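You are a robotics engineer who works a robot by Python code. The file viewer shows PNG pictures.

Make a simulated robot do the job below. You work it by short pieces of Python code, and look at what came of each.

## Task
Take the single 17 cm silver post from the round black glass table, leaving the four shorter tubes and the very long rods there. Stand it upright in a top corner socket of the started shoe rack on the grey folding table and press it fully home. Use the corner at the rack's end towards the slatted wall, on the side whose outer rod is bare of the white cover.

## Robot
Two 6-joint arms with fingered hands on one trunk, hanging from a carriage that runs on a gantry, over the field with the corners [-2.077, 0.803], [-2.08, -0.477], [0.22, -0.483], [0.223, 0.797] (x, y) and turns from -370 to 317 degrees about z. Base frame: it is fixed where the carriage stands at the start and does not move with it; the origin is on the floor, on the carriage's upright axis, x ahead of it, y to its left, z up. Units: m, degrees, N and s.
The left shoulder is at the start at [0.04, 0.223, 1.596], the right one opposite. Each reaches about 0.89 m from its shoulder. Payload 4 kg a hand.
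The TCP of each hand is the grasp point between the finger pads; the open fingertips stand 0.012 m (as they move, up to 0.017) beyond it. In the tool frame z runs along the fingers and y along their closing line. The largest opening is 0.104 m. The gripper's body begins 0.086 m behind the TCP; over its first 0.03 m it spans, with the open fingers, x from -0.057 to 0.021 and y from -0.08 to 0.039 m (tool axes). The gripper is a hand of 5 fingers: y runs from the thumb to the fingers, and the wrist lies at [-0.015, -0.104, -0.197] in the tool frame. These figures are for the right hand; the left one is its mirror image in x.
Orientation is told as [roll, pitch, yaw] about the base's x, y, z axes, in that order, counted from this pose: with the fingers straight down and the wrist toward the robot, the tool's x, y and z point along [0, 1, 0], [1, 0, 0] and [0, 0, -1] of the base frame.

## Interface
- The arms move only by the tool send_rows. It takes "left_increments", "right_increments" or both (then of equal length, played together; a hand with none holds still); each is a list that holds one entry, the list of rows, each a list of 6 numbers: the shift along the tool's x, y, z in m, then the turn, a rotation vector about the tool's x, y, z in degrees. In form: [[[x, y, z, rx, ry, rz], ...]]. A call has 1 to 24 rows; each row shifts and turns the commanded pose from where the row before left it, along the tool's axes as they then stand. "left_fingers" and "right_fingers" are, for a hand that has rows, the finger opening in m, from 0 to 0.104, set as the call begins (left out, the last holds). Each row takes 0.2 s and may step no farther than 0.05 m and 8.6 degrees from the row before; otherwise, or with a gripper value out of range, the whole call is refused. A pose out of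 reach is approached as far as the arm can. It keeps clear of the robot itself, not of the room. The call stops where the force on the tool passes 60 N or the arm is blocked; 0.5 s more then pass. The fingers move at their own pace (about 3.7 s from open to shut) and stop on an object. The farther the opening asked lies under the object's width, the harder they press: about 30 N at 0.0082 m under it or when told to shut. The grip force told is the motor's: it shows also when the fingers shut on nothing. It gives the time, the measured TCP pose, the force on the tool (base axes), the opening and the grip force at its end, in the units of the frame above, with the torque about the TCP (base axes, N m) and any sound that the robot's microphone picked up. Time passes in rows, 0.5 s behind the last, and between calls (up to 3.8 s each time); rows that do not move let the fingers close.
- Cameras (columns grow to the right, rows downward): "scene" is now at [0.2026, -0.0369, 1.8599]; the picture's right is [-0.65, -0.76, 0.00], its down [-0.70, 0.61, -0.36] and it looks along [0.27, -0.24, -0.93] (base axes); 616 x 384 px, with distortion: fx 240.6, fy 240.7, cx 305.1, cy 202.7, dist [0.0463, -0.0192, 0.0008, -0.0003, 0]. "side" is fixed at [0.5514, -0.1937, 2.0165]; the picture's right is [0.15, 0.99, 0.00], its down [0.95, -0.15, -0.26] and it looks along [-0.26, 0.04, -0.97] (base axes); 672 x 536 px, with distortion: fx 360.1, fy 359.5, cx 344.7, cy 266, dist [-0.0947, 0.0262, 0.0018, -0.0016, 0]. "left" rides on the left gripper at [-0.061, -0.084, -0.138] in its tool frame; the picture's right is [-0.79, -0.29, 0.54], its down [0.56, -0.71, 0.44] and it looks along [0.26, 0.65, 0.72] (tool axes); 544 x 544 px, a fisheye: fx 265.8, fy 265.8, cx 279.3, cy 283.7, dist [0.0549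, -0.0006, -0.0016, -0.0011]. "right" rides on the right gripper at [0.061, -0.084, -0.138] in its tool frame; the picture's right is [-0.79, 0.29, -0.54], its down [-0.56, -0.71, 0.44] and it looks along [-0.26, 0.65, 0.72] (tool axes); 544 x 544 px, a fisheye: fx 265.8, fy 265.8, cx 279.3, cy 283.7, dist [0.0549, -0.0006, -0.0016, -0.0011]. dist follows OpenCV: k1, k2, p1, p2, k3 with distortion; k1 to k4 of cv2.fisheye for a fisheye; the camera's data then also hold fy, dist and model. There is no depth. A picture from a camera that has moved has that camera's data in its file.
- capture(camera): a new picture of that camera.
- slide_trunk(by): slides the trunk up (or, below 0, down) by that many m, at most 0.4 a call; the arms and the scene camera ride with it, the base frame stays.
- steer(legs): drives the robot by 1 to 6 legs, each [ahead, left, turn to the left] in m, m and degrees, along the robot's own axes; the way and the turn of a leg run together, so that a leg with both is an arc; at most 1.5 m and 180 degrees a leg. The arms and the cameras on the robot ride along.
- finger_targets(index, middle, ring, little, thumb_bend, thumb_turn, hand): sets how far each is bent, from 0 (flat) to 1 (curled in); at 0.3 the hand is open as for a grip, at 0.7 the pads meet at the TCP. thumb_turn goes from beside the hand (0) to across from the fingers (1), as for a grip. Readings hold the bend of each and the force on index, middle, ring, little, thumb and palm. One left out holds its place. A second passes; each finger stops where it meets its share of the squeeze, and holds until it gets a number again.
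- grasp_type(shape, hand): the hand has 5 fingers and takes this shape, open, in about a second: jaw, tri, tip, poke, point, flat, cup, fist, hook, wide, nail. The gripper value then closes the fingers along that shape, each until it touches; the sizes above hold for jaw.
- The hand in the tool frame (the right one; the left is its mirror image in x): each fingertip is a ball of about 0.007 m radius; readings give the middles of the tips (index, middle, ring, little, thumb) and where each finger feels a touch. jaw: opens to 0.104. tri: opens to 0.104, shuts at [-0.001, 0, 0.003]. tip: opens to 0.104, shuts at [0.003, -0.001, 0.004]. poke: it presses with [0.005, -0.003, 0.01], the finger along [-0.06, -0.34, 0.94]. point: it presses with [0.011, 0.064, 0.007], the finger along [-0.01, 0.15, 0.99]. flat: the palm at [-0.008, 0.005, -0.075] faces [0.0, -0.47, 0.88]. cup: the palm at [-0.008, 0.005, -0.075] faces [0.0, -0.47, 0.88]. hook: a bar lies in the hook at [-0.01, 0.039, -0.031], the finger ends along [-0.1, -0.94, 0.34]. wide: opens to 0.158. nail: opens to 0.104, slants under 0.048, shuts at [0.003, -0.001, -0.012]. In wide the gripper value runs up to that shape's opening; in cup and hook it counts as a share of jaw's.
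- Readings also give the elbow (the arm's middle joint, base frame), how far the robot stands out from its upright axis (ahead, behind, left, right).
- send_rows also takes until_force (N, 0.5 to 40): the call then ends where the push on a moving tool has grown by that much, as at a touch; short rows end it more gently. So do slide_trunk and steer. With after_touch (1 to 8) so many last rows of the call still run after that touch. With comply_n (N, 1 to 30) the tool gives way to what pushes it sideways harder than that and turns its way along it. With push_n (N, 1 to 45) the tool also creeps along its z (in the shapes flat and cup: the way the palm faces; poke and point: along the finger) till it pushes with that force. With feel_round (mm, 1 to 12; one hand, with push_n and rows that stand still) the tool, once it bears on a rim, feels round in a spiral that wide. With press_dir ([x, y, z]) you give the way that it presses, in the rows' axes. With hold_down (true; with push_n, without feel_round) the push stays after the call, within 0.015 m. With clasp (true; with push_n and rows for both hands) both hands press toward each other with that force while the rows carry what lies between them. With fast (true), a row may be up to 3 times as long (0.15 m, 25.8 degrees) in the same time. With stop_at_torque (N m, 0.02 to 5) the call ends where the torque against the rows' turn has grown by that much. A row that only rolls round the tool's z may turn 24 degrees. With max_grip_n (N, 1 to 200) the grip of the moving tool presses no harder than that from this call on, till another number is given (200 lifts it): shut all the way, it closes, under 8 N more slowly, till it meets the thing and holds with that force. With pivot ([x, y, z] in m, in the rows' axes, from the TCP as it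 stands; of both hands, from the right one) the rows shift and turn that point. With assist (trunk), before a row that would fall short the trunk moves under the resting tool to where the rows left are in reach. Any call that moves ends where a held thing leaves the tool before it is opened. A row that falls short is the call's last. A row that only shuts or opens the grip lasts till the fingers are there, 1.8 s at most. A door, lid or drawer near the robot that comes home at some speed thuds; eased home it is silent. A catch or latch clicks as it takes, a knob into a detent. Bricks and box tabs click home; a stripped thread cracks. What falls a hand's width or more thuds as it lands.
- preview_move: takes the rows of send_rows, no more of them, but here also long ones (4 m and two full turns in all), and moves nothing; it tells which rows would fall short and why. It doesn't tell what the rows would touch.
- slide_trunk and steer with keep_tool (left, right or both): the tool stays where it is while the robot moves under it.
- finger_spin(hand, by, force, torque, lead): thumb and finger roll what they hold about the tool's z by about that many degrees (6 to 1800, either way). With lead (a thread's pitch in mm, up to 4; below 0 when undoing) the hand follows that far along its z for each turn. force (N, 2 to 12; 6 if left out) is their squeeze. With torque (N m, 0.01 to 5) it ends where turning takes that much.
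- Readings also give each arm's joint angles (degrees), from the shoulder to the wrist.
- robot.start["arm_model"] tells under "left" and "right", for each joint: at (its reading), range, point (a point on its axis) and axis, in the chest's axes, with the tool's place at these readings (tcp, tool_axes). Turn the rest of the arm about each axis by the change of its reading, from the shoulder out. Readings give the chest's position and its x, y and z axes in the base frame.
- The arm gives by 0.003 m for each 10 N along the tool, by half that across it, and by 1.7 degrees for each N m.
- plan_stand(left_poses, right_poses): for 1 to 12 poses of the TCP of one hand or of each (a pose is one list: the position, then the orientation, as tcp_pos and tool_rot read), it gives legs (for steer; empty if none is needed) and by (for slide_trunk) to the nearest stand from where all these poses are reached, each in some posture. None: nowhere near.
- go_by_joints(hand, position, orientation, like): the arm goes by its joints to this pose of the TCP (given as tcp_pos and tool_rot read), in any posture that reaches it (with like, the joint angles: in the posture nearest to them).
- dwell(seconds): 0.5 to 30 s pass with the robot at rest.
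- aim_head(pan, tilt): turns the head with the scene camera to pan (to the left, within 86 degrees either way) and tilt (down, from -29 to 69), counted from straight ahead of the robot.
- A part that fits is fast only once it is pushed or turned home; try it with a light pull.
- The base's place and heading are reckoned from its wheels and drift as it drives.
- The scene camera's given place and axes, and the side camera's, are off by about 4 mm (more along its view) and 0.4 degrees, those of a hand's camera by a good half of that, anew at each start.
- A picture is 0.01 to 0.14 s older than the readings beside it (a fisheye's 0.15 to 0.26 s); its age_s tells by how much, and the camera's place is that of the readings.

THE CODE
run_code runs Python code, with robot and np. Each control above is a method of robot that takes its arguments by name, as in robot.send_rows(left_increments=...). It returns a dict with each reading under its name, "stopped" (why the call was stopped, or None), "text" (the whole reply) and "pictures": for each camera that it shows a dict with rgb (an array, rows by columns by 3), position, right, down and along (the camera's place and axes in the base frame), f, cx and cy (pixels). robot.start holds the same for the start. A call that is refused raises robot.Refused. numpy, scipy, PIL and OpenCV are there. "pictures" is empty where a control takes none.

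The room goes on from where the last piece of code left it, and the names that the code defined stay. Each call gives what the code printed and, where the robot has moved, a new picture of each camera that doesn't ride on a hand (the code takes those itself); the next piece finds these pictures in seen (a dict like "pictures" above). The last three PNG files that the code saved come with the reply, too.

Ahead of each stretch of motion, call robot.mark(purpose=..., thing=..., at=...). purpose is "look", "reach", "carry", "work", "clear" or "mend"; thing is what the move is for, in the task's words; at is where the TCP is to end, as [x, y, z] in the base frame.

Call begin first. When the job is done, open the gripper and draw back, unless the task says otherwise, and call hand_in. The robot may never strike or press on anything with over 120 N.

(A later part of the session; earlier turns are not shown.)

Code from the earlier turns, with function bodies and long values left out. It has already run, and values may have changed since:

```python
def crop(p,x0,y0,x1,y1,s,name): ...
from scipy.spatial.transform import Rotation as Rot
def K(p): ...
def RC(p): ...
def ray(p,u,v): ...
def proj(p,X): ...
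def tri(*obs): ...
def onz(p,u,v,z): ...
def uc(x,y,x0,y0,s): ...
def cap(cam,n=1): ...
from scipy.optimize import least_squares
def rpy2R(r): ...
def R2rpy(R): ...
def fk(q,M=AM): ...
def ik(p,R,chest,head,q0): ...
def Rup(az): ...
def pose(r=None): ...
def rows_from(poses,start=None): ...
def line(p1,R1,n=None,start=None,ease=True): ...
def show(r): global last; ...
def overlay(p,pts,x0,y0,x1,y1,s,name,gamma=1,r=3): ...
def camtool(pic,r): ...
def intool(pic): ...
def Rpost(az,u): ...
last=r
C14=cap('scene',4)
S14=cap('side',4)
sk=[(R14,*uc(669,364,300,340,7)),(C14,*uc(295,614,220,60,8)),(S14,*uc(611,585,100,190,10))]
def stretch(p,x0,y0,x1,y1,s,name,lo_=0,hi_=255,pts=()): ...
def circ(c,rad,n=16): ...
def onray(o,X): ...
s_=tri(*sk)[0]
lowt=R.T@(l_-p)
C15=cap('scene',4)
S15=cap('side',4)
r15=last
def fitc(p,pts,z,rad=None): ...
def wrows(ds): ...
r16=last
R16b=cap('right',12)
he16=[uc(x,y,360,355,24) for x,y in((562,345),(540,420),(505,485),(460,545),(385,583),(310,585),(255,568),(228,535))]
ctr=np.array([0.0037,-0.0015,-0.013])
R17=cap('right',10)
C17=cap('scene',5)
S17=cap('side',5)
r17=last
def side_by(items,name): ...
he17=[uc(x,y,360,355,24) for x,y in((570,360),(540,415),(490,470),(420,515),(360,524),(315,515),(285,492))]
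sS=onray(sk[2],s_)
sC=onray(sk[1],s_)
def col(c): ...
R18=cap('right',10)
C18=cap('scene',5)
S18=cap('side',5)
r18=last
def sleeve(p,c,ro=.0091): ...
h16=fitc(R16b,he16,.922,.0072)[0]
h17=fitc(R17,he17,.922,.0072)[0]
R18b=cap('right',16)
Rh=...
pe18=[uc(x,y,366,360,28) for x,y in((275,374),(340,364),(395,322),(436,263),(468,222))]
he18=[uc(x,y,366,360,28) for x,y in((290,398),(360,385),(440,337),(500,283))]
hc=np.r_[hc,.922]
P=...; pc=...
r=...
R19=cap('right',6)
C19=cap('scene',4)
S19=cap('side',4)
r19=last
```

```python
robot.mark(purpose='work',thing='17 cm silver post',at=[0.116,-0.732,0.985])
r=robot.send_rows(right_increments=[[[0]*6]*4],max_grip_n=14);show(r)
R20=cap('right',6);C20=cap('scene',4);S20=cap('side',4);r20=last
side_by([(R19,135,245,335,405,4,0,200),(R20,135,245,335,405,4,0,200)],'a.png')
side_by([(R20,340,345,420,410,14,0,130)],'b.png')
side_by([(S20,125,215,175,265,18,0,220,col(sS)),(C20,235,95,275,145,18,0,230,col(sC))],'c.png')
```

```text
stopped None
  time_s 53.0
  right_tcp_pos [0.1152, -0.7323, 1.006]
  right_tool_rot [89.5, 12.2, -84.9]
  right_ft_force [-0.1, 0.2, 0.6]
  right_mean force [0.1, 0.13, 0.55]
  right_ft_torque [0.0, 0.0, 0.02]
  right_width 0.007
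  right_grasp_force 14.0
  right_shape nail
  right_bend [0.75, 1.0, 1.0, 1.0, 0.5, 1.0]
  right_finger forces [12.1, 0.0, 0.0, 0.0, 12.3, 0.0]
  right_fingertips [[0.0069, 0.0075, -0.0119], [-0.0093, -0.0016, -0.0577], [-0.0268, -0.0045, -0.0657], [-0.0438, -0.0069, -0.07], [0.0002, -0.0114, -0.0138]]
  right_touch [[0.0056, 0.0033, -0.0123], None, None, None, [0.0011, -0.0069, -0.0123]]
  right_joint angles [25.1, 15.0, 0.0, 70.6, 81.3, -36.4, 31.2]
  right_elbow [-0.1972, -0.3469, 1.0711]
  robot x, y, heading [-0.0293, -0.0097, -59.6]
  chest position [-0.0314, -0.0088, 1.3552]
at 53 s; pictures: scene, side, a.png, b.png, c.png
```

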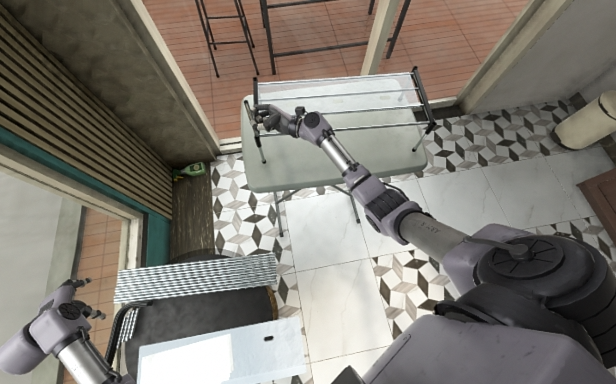

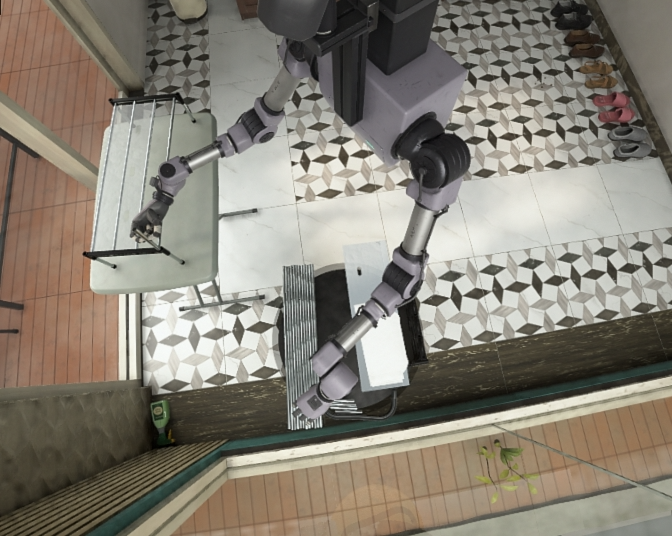

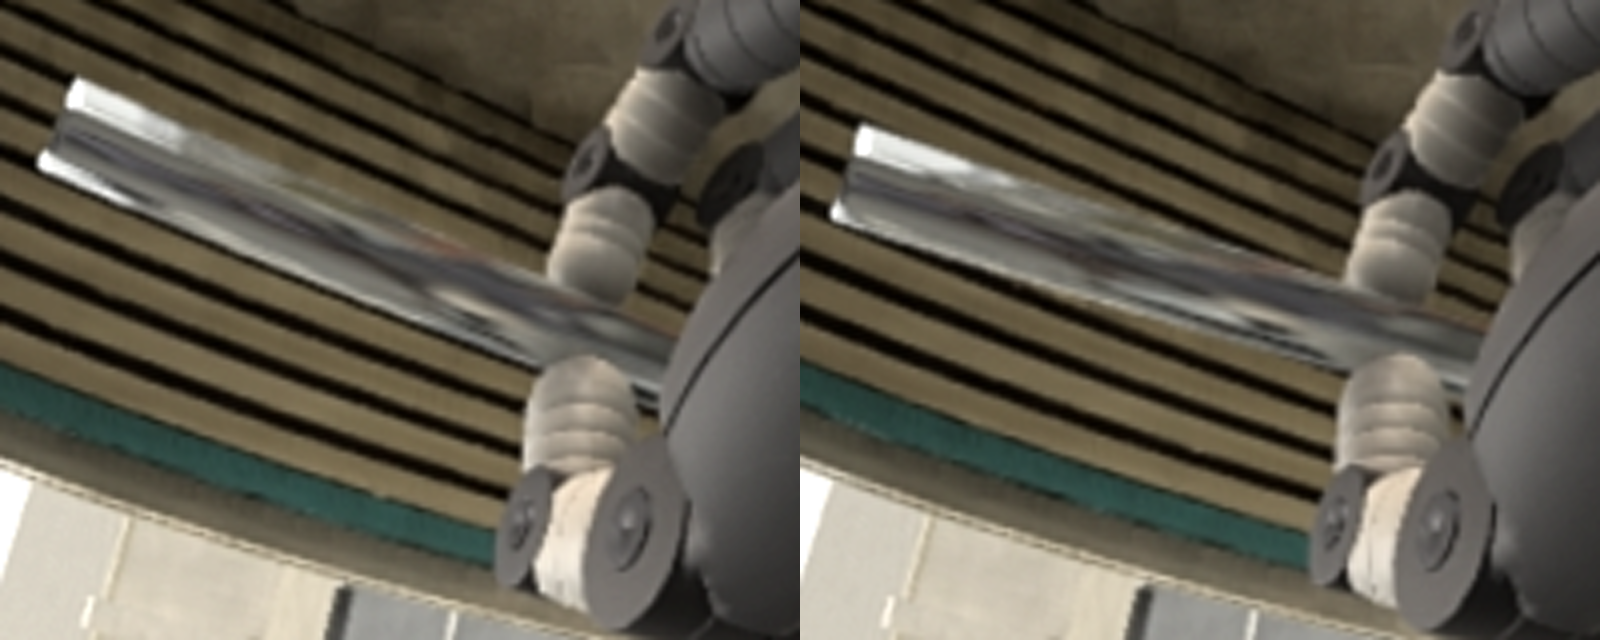

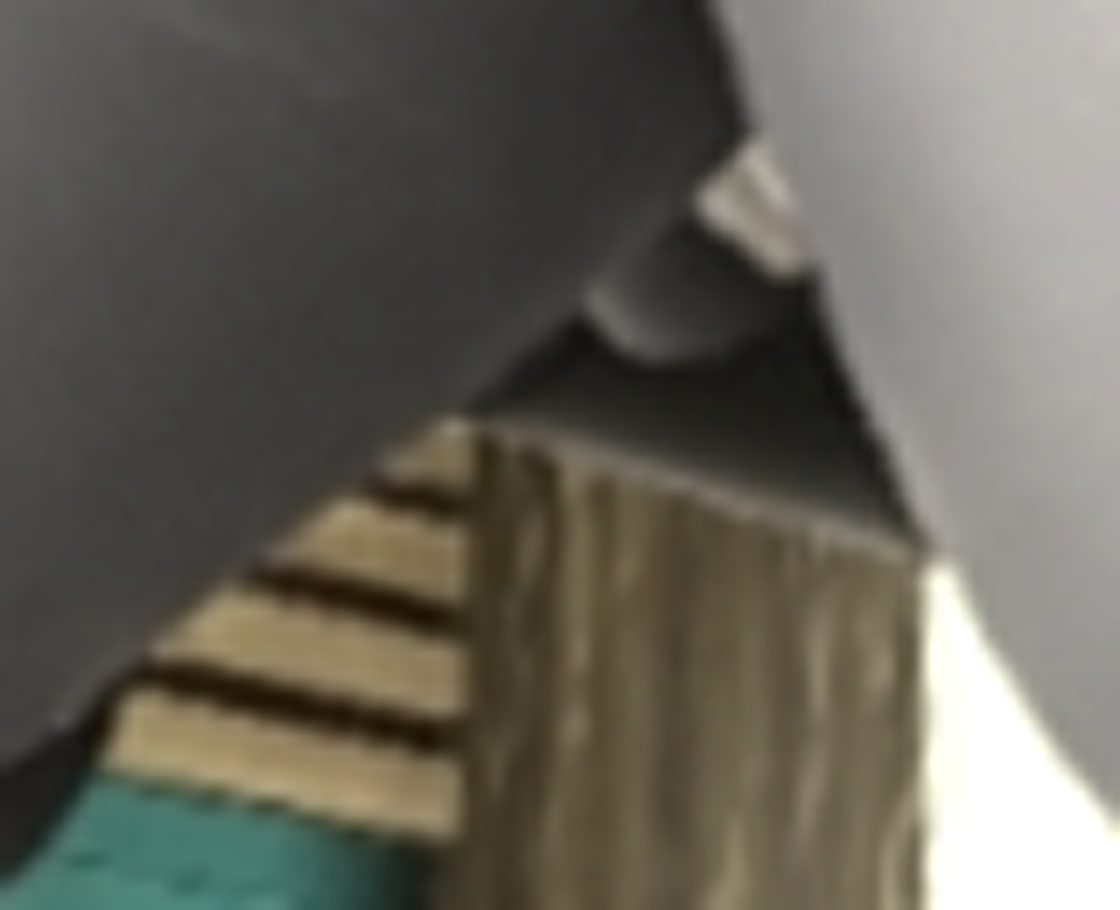

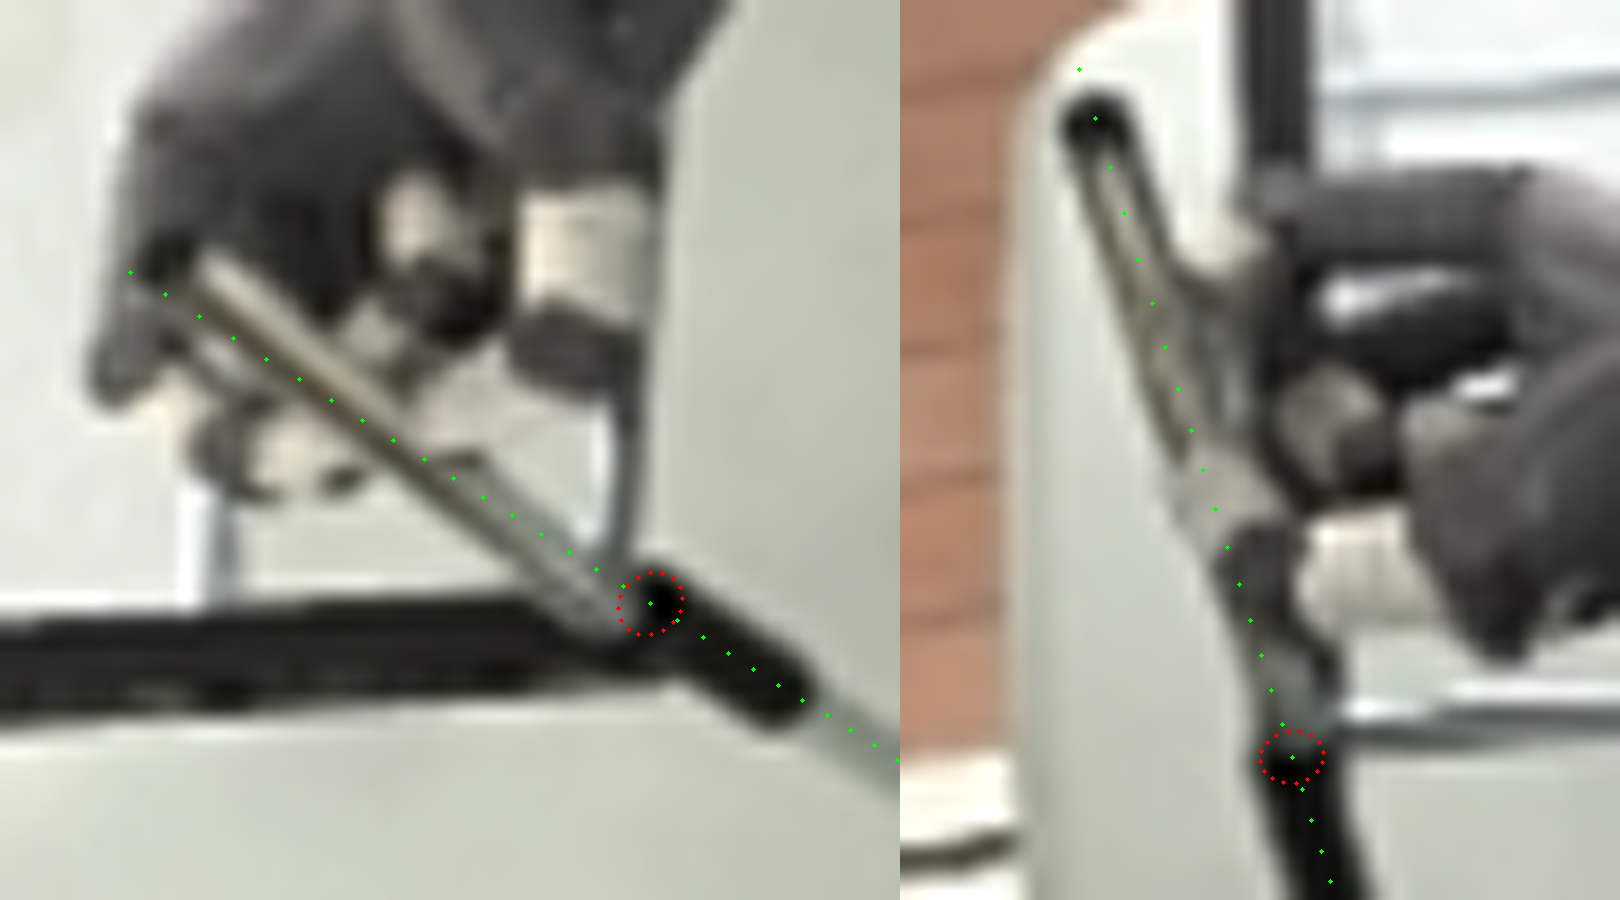

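```python
Cf=dict(C15)  # the head has not moved: use one camera pose for all scene pictures
def same(pic,ref):
    q=dict(ref);q['rgb']=pic['rgb'];return q
def rel(uvS,uvC):
    # point from side+scene, with both cameras shifted so that they agree on the socket
    S_=dict(S14);C_=dict(C14);S_['position']=S14['position']+(SKT-onray(sk[2],s_));C_['position']=C14['position']+(SKT-onray(sk[1],s_))
    return tri((S_,*uvS),(C_,*uvC))
SKT=np.array([0.1045,-0.7345,0.922])
SA=dict(S14);CA=dict(C14);SA['position']=S14['position']+(SKT-onray(sk[2],s_));CA['position']=C14['position']+(SKT-onray(sk[1],s_))
T19=tri((R19,*uc(58,122,135,245,4)),(SA,*uc(133,273,125,215,18)),(CA,*uc(178,87,235,95,18)))
T20=tri((R19,*uc(46,173,135,245,4)),(SA,*uc(166,265,125,215,18)),(CA,*uc(195,122,235,95,18)))
print(T19,T20,T19[0]-SKT,T20[0]-SKT)
def postm(e,t,rad=.006):
    u=(t-e)/np.linalg.norm(t-e)
    return [(circ(e,rad),(255,0,0)),(circ(t,rad),(255,0,0)),([e+(t-e)*a for a in np.linspace(0,1,18)],(255,255,0)),(circ(SKT,.0068),(0,255,0))]
S20=cap('side',10);C20=cap('scene',10)
E20=SKT+[0.001,-0.0085,0]
side_by([(same(S20,SA),125,220,172,260,20,0,220,postm(E20,T20[0])),(same(C20,CA),235,95,275,145,16,0,230,postm(E20,T20[0]))],'a.png')
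side_by([(R20,120,240,430,440,5,0,160,postm(E20,T20[0]))],'b.png')
for r_ in (r15,r16,r17,r18,r19,r20):
    a,b_,_=fk(r_['right_joint angles']);a=Rh@a+[-0.0314,-0.0087,1.3552];b_=Rh@b_
    p,R=pose(r_);print(a+b_@ctr-SKT,p+R@ctr-SKT)
```

```text
(array([ 0.1049, -0.7347,  1.0895]), [0.0008, 0.0012, 0.0019]) (array([ 0.1039, -0.7285,  1.0885]), [0.0004, 0.002, 0.0016]) [ 0.0004 -0.0002  0.1675] [-0.0006  0.006   0.1665]
[-0.0019  0.0029  0.1037] [-0.0021  0.0024  0.1032]
[-0.0012  0.0025  0.0881] [-0.0014  0.0022  0.0889]
[-0.0013  0.0023  0.0897] [-0.0026  0.0016  0.0891]
[-0.0021  0.0033  0.0903] [-0.0029  0.0021  0.0906]
[-0.0009  0.0021  0.0858] [-0.0006  0.0016  0.0855]
[-0.002   0.0019  0.0866] [-0.0023  0.0017  0.088 ]
at 53 s; pictures: a.png, b.png
```

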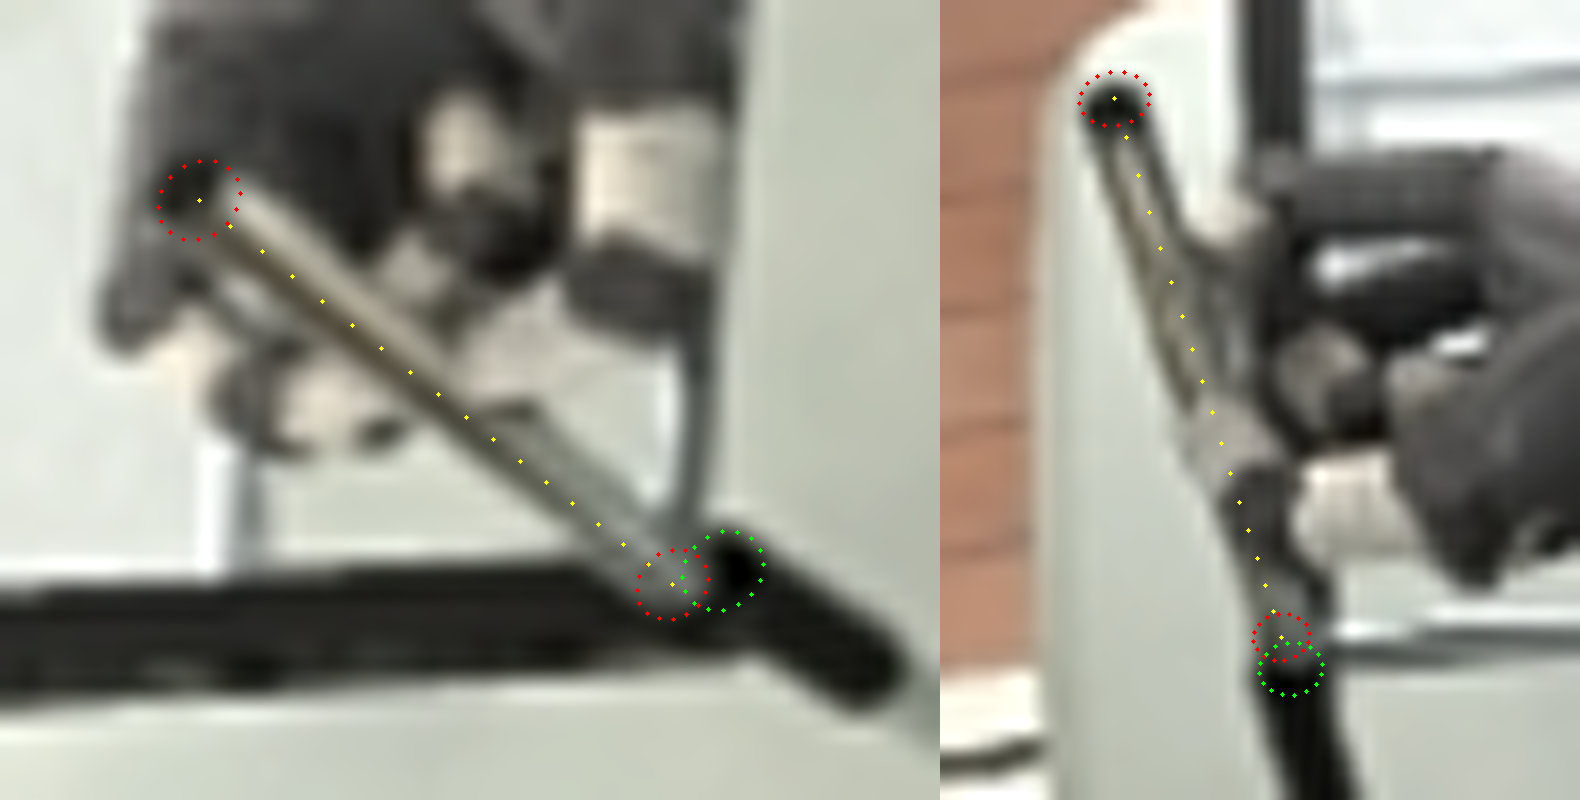

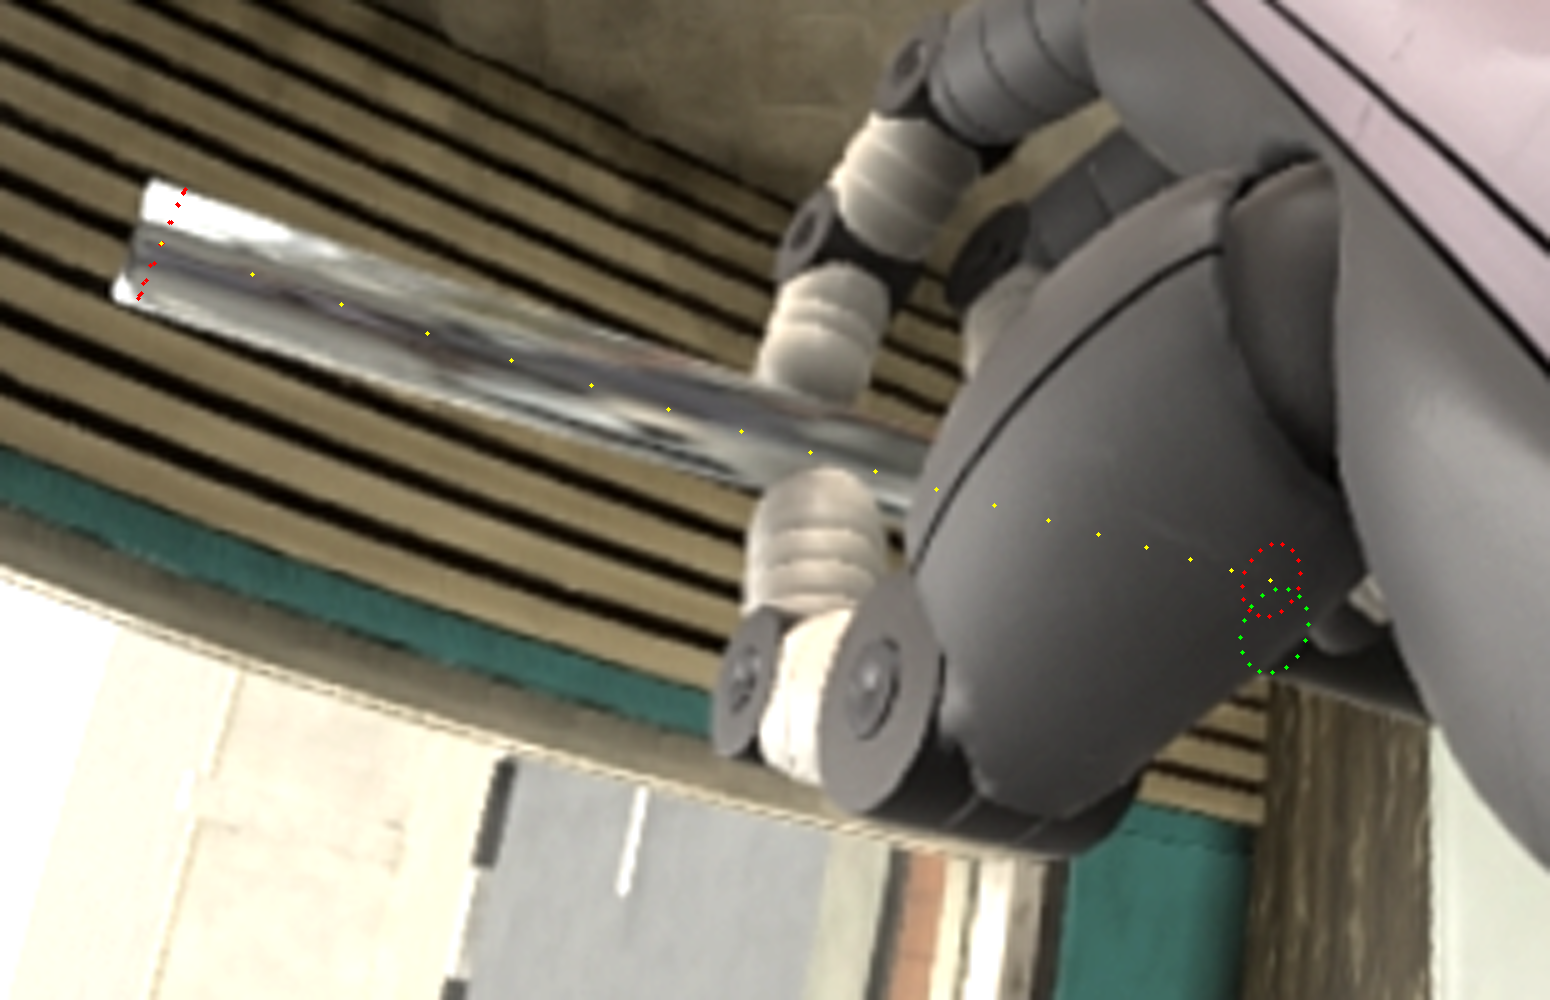

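```python
robot.mark(purpose='mend',thing='17 cm silver post',at=[0.115,-0.722,1.0])
ds=[[0,0.001,0.0008],[-.0003,0.003,0],[0,0.002,-0.0003]]+[[0,0,-0.0005]]*12+[[0,0.0008,-0.0003]]*6+[[0,0,0]]*2
r=robot.send_rows(right_increments=[wrows(ds)],until_force=2.0,after_touch=8);show(r)
def fkp(r_):
    a,b_,_=fk(r_['right_joint angles']);a=Rh@a+[-0.0314,-0.0087,r_['chest position'][2]];b_=Rh@b_;p,R=pose(r_);print('pinch-socket',a+b_@ctr-SKT,p+R@ctr-SKT)
fkp(r)
def looks(e=None,t=None):
    Rn=cap('right',5);Cn=cap('scene',6);Sn=cap('side',6)
    e=SKT if e is None else e;t=SKT+[0,0,.1675] if t is None else t
    m=[(circ(t,.006),(255,0,0)),([t+(e-t)/np.linalg.norm(e-t)*a for a in np.arange(0,.17,.01)],(255,255,0)),(circ(SKT,.0068),(0,255,0))]
    side_by([(same(Sn,SA),125,220,172,260,20,0,220,m),(same(Cn,CA),235,95,275,145,16,0,230,m)],'a.png')
    side_by([(Rn,110,240,430,440,4,0,180,m)],'b.png')
    return Rn,Cn,Sn
R21,C21,S21=looks();r21=last
```

```text
stopped None
  time_s 56.8
  right_tcp_pos [0.1158, -0.7217, 1.0046]
  right_tool_rot [89.5, 12.1, -84.9]
  right_ft_force [0.1, -0.6, 3.0]
  right_mean force [0.31, 0.24, 3.21]
  right_ft_torque [-0.07, 0.06, 0.0]
  right_width 0.007
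  right_grasp_force 14.2
  right_shape nail
  right_bend [0.75, 1.0, 1.0, 1.0, 0.5, 1.0]
  right_finger forces [13.9, 0.1, 0.1, 0.0, 13.4, 0.0]
  right_fingertips [[0.0069, 0.0075, -0.0119], [-0.0093, -0.0016, -0.0577], [-0.0268, -0.0045, -0.0657], [-0.0438, -0.0069, -0.07], [0.0002, -0.0114, -0.0138]]
  right_touch [[0.0042, 0.004, -0.0128], None, None, None, [0.0016, -0.007, -0.013]]
  right_joint angles [22.9, 14.5, 0.0, 73.6, 79.8, -35.9, 32.8]
  right_elbow [-0.2014, -0.3352, 1.0615]
  robot x, y, heading [-0.0293, -0.0098, -59.6]
  chest position [-0.031, -0.0089, 1.3555]
pinch-socket [-0.0011  0.0136  0.0845] [-0.0017  0.0123  0.0866]
at 57 s; pictures: scene, side, a.png, b.png
```

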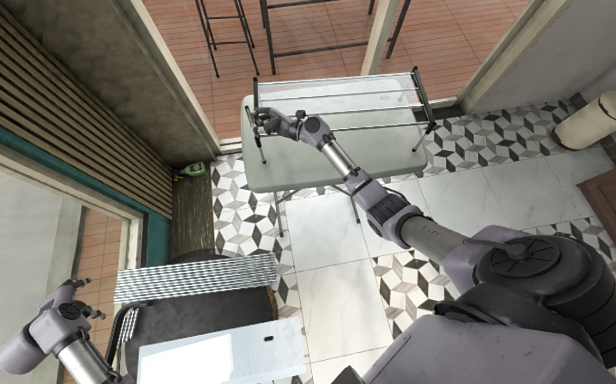

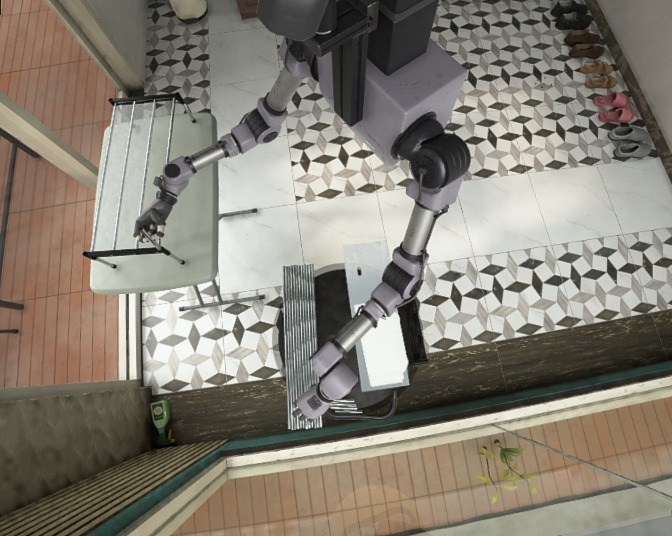

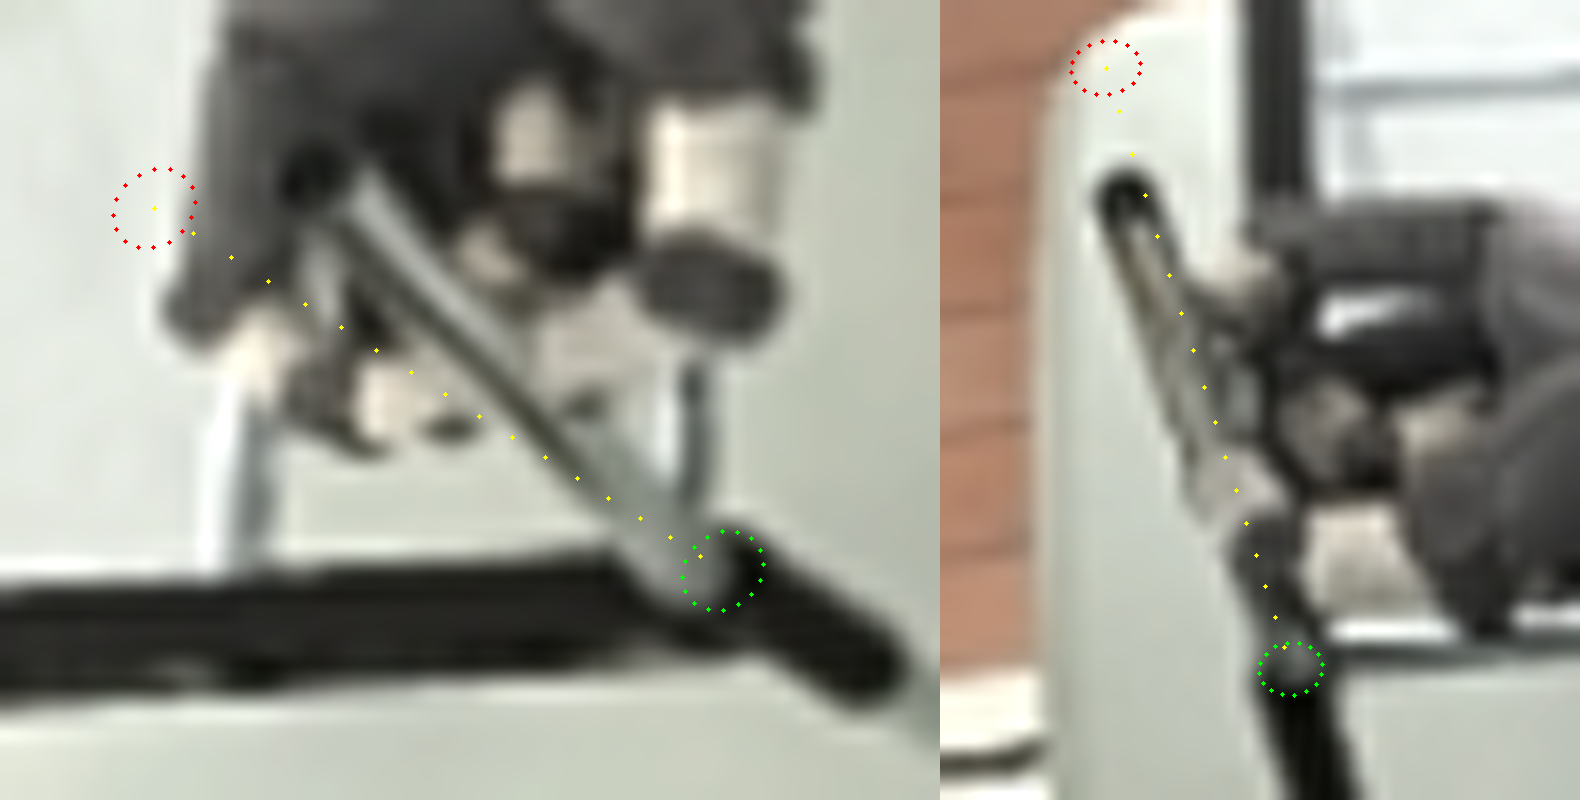

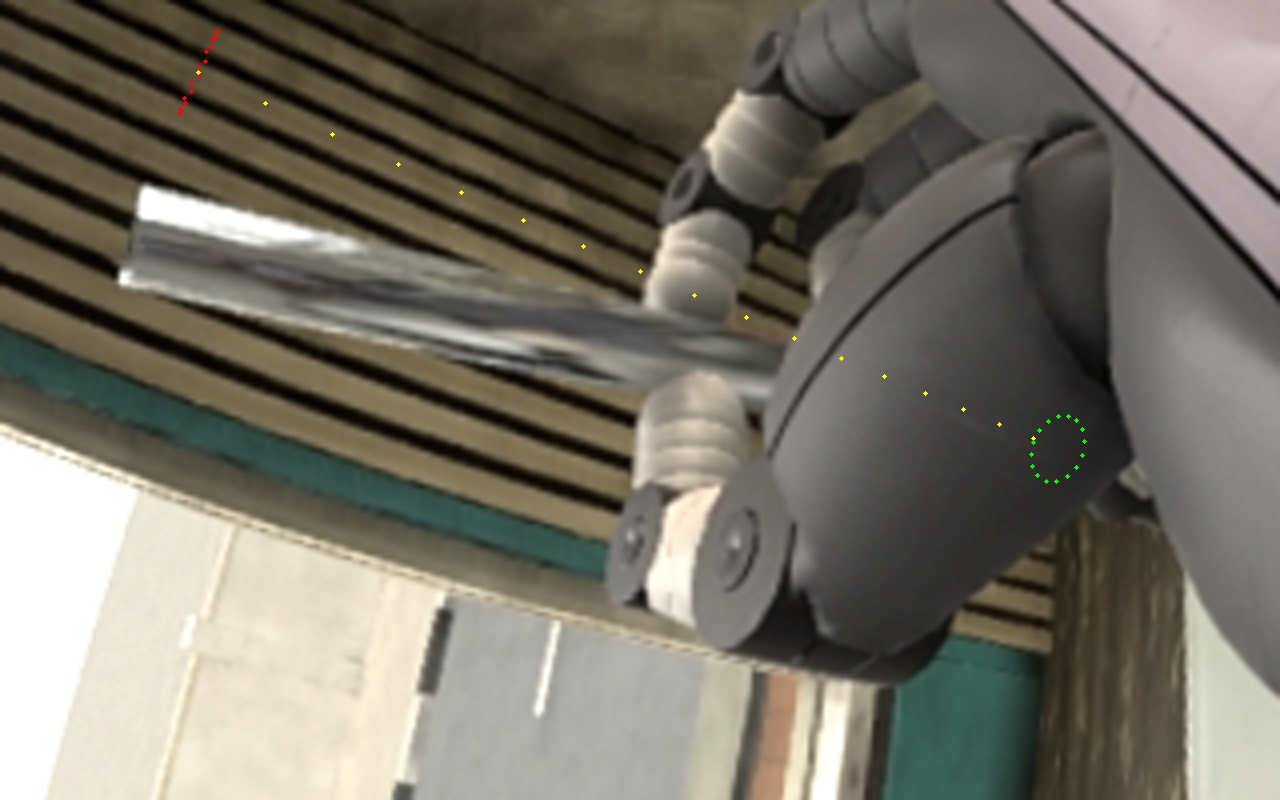

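```python
def about(point,deg,shift,n,axis='x'):
    p,R=pose();out=[]
    for a in np.arange(1,n+1)/n:
        dR=Rot.from_euler(axis,deg*a,degrees=True).as_matrix();out.append((point+np.array(shift)*a+dR@(p-point),dR@R))
    return rows_from(out)
p,R=pose()
r=robot.send_rows(right_increments=[about(p+R@ctr,3,[0,0,.0013],5)+[[0]*6]*3]);show(r);fkp(r)
R22,C22,S22=looks();r22=last
```

```text
stopped None
  time_s 58.5
  right_tcp_pos [0.1157, -0.7215, 1.0046]
  right_tool_rot [89.7, 15.1, -84.9]
  right_ft_force [0.7, -0.6, 0.4]
  right_mean force [0.21, -0.08, -0.34]
  right_ft_torque [0.01, 0.0, -0.01]
  right_width 0.0069
  right_grasp_force 13.8
  right_shape nail
  right_bend [0.75, 1.0, 1.0, 1.0, 0.5, 1.0]
  right_finger forces [13.7, 0.1, 0.0, 0.0, 13.3, 0.0]
  right_fingertips [[0.0069, 0.0075, -0.0119], [-0.0093, -0.0016, -0.0577], [-0.0268, -0.0045, -0.0657], [-0.0438, -0.0069, -0.07], [0.0002, -0.0114, -0.0138]]
  right_touch [[0.0054, 0.0039, -0.0138], None, None, None, [0.0015, -0.0067, -0.0135]]
  right_joint angles [23.0, 14.3, 0.0, 74.3, 76.5, -37.0, 38.3]
  right_elbow [-0.1983, -0.3358, 1.0608]
  robot x, y, heading [-0.0293, -0.0098, -59.6]
  chest position [-0.031, -0.0087, 1.3555]
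pinch-socket [-0.0011  0.0127  0.0858] [-0.0018  0.0123  0.0866]
at 59 s; pictures: scene, side, a.png, b.png
```

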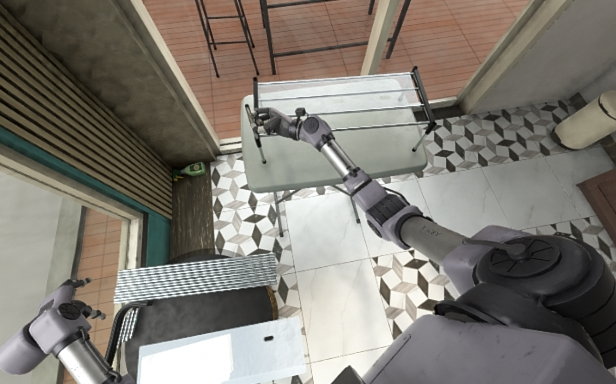

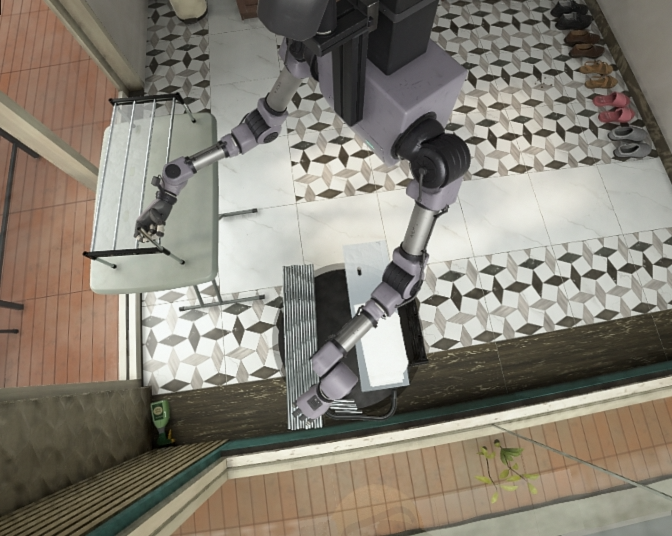

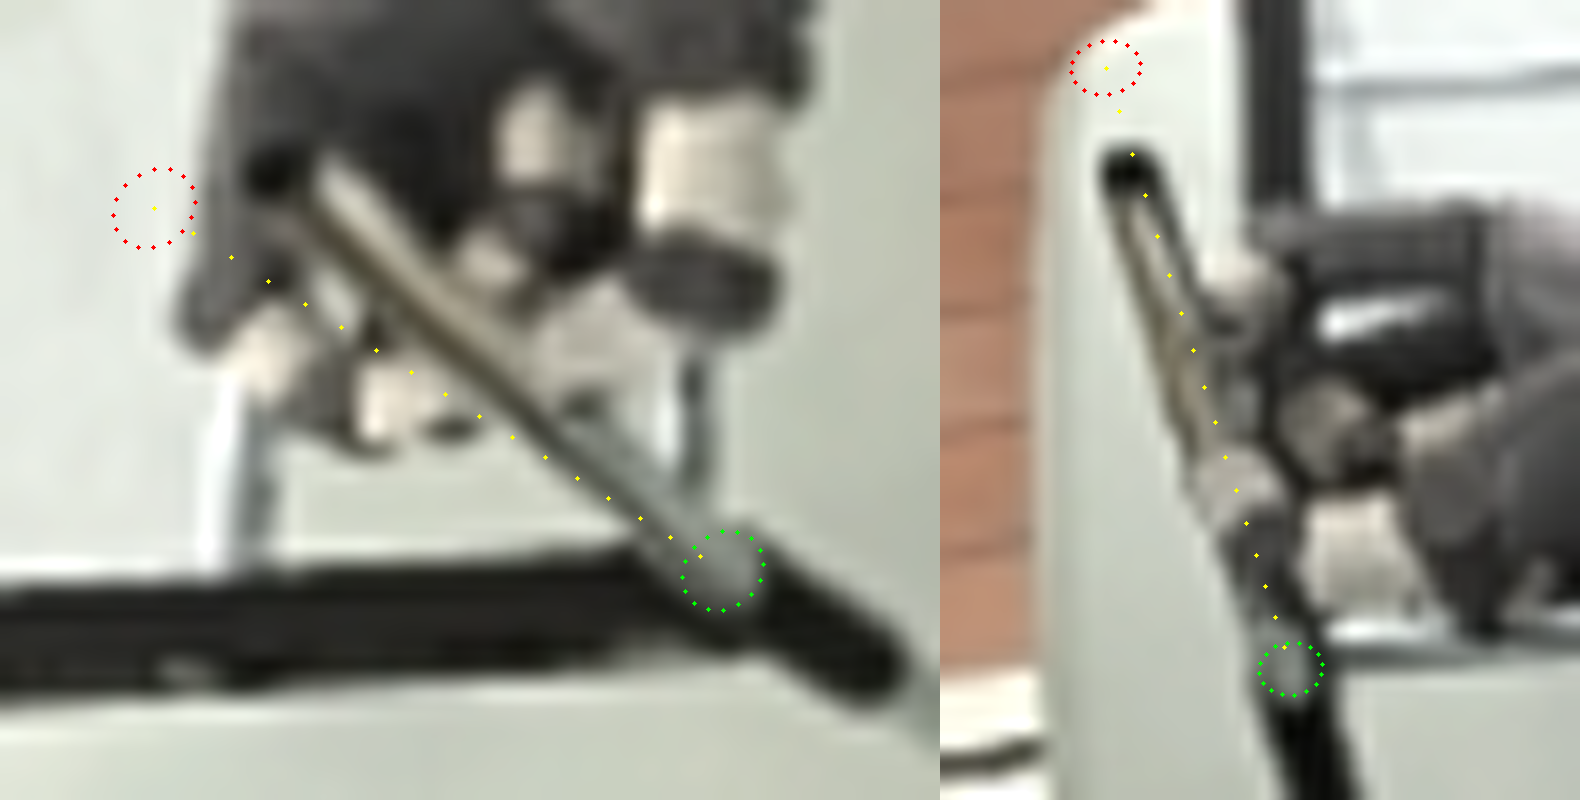

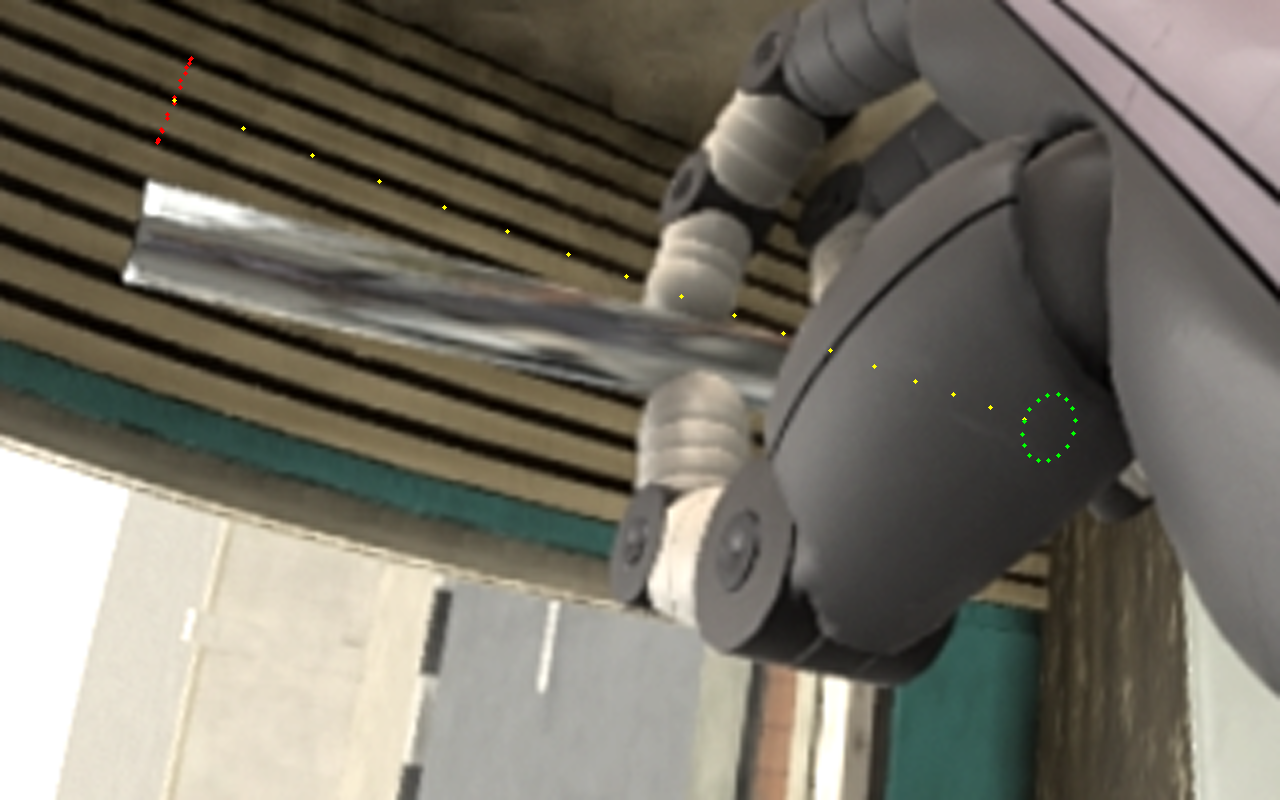

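```python
T22=tri((R22,*uc(135,231,110,240,4)),(SA,*uc(277,178,125,220,20)),(CA,*uc(1128-940,171,235,95,16)));print(T22,T22[0]-SKT)
robot.mark(purpose='work',thing='17 cm silver post',at=[0.116,-0.731,0.99])
def down(): return [float(v) for v in pose()[1].T@np.array([0,0,-1.])]
r=robot.send_rows(right_increments=[[[0]*6]*3+about(SKT+[0,.002,0],6,[.0003,0,0],8)+[[0]*6]*3],push_n=3,press_dir=down());show(r);fkp(r)
R23,C23,S23=looks();r23=last
```

```text
(array([ 0.1031, -0.7154,  1.0878]), [0.0002, 0.0018, 0.0018]) [-0.0014  0.0191  0.1658]
stopped None
  time_s 61.5
  right_tcp_pos [0.1171, -0.7303, 1.0009]
  right_tool_rot [89.9, 21.3, -84.8]
  right_ft_force [-0.2, 0.3, 3.8]
  right_mean force [-0.08, 0.32, 3.53]
  right_ft_torque [-0.05, 0.02, 0.0]
  right_width 0.007
  right_grasp_force 13.8
  right_shape nail
  right_bend [0.75, 1.0, 1.0, 1.0, 0.5, 1.0]
  right_finger forces [14.4, 0.0, 0.1, 0.0, 14.6, 0.0]
  right_fingertips [[0.0069, 0.0075, -0.0119], [-0.0093, -0.0016, -0.0577], [-0.0268, -0.0045, -0.0657], [-0.0438, -0.0069, -0.07], [0.0002, -0.0114, -0.0138]]
  right_touch [[0.0056, 0.0041, -0.0131], None, None, None, [0.0021, -0.0076, -0.0131]]
  right_joint angles [25.0, 14.2, 0.0, 72.2, 72.4, -39.8, 46.3]
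  right_elbow [-0.1914, -0.3422, 1.0637]
  robot x, y, heading [-0.0293, -0.0098, -59.6]
  chest position [-0.0309, -0.0089, 1.3555]
pinch-socket [-0.0014  0.0034  0.0825] [-0.0003  0.0031  0.0829]
at 62 s; pictures: scene, side, a.png, b.png
```

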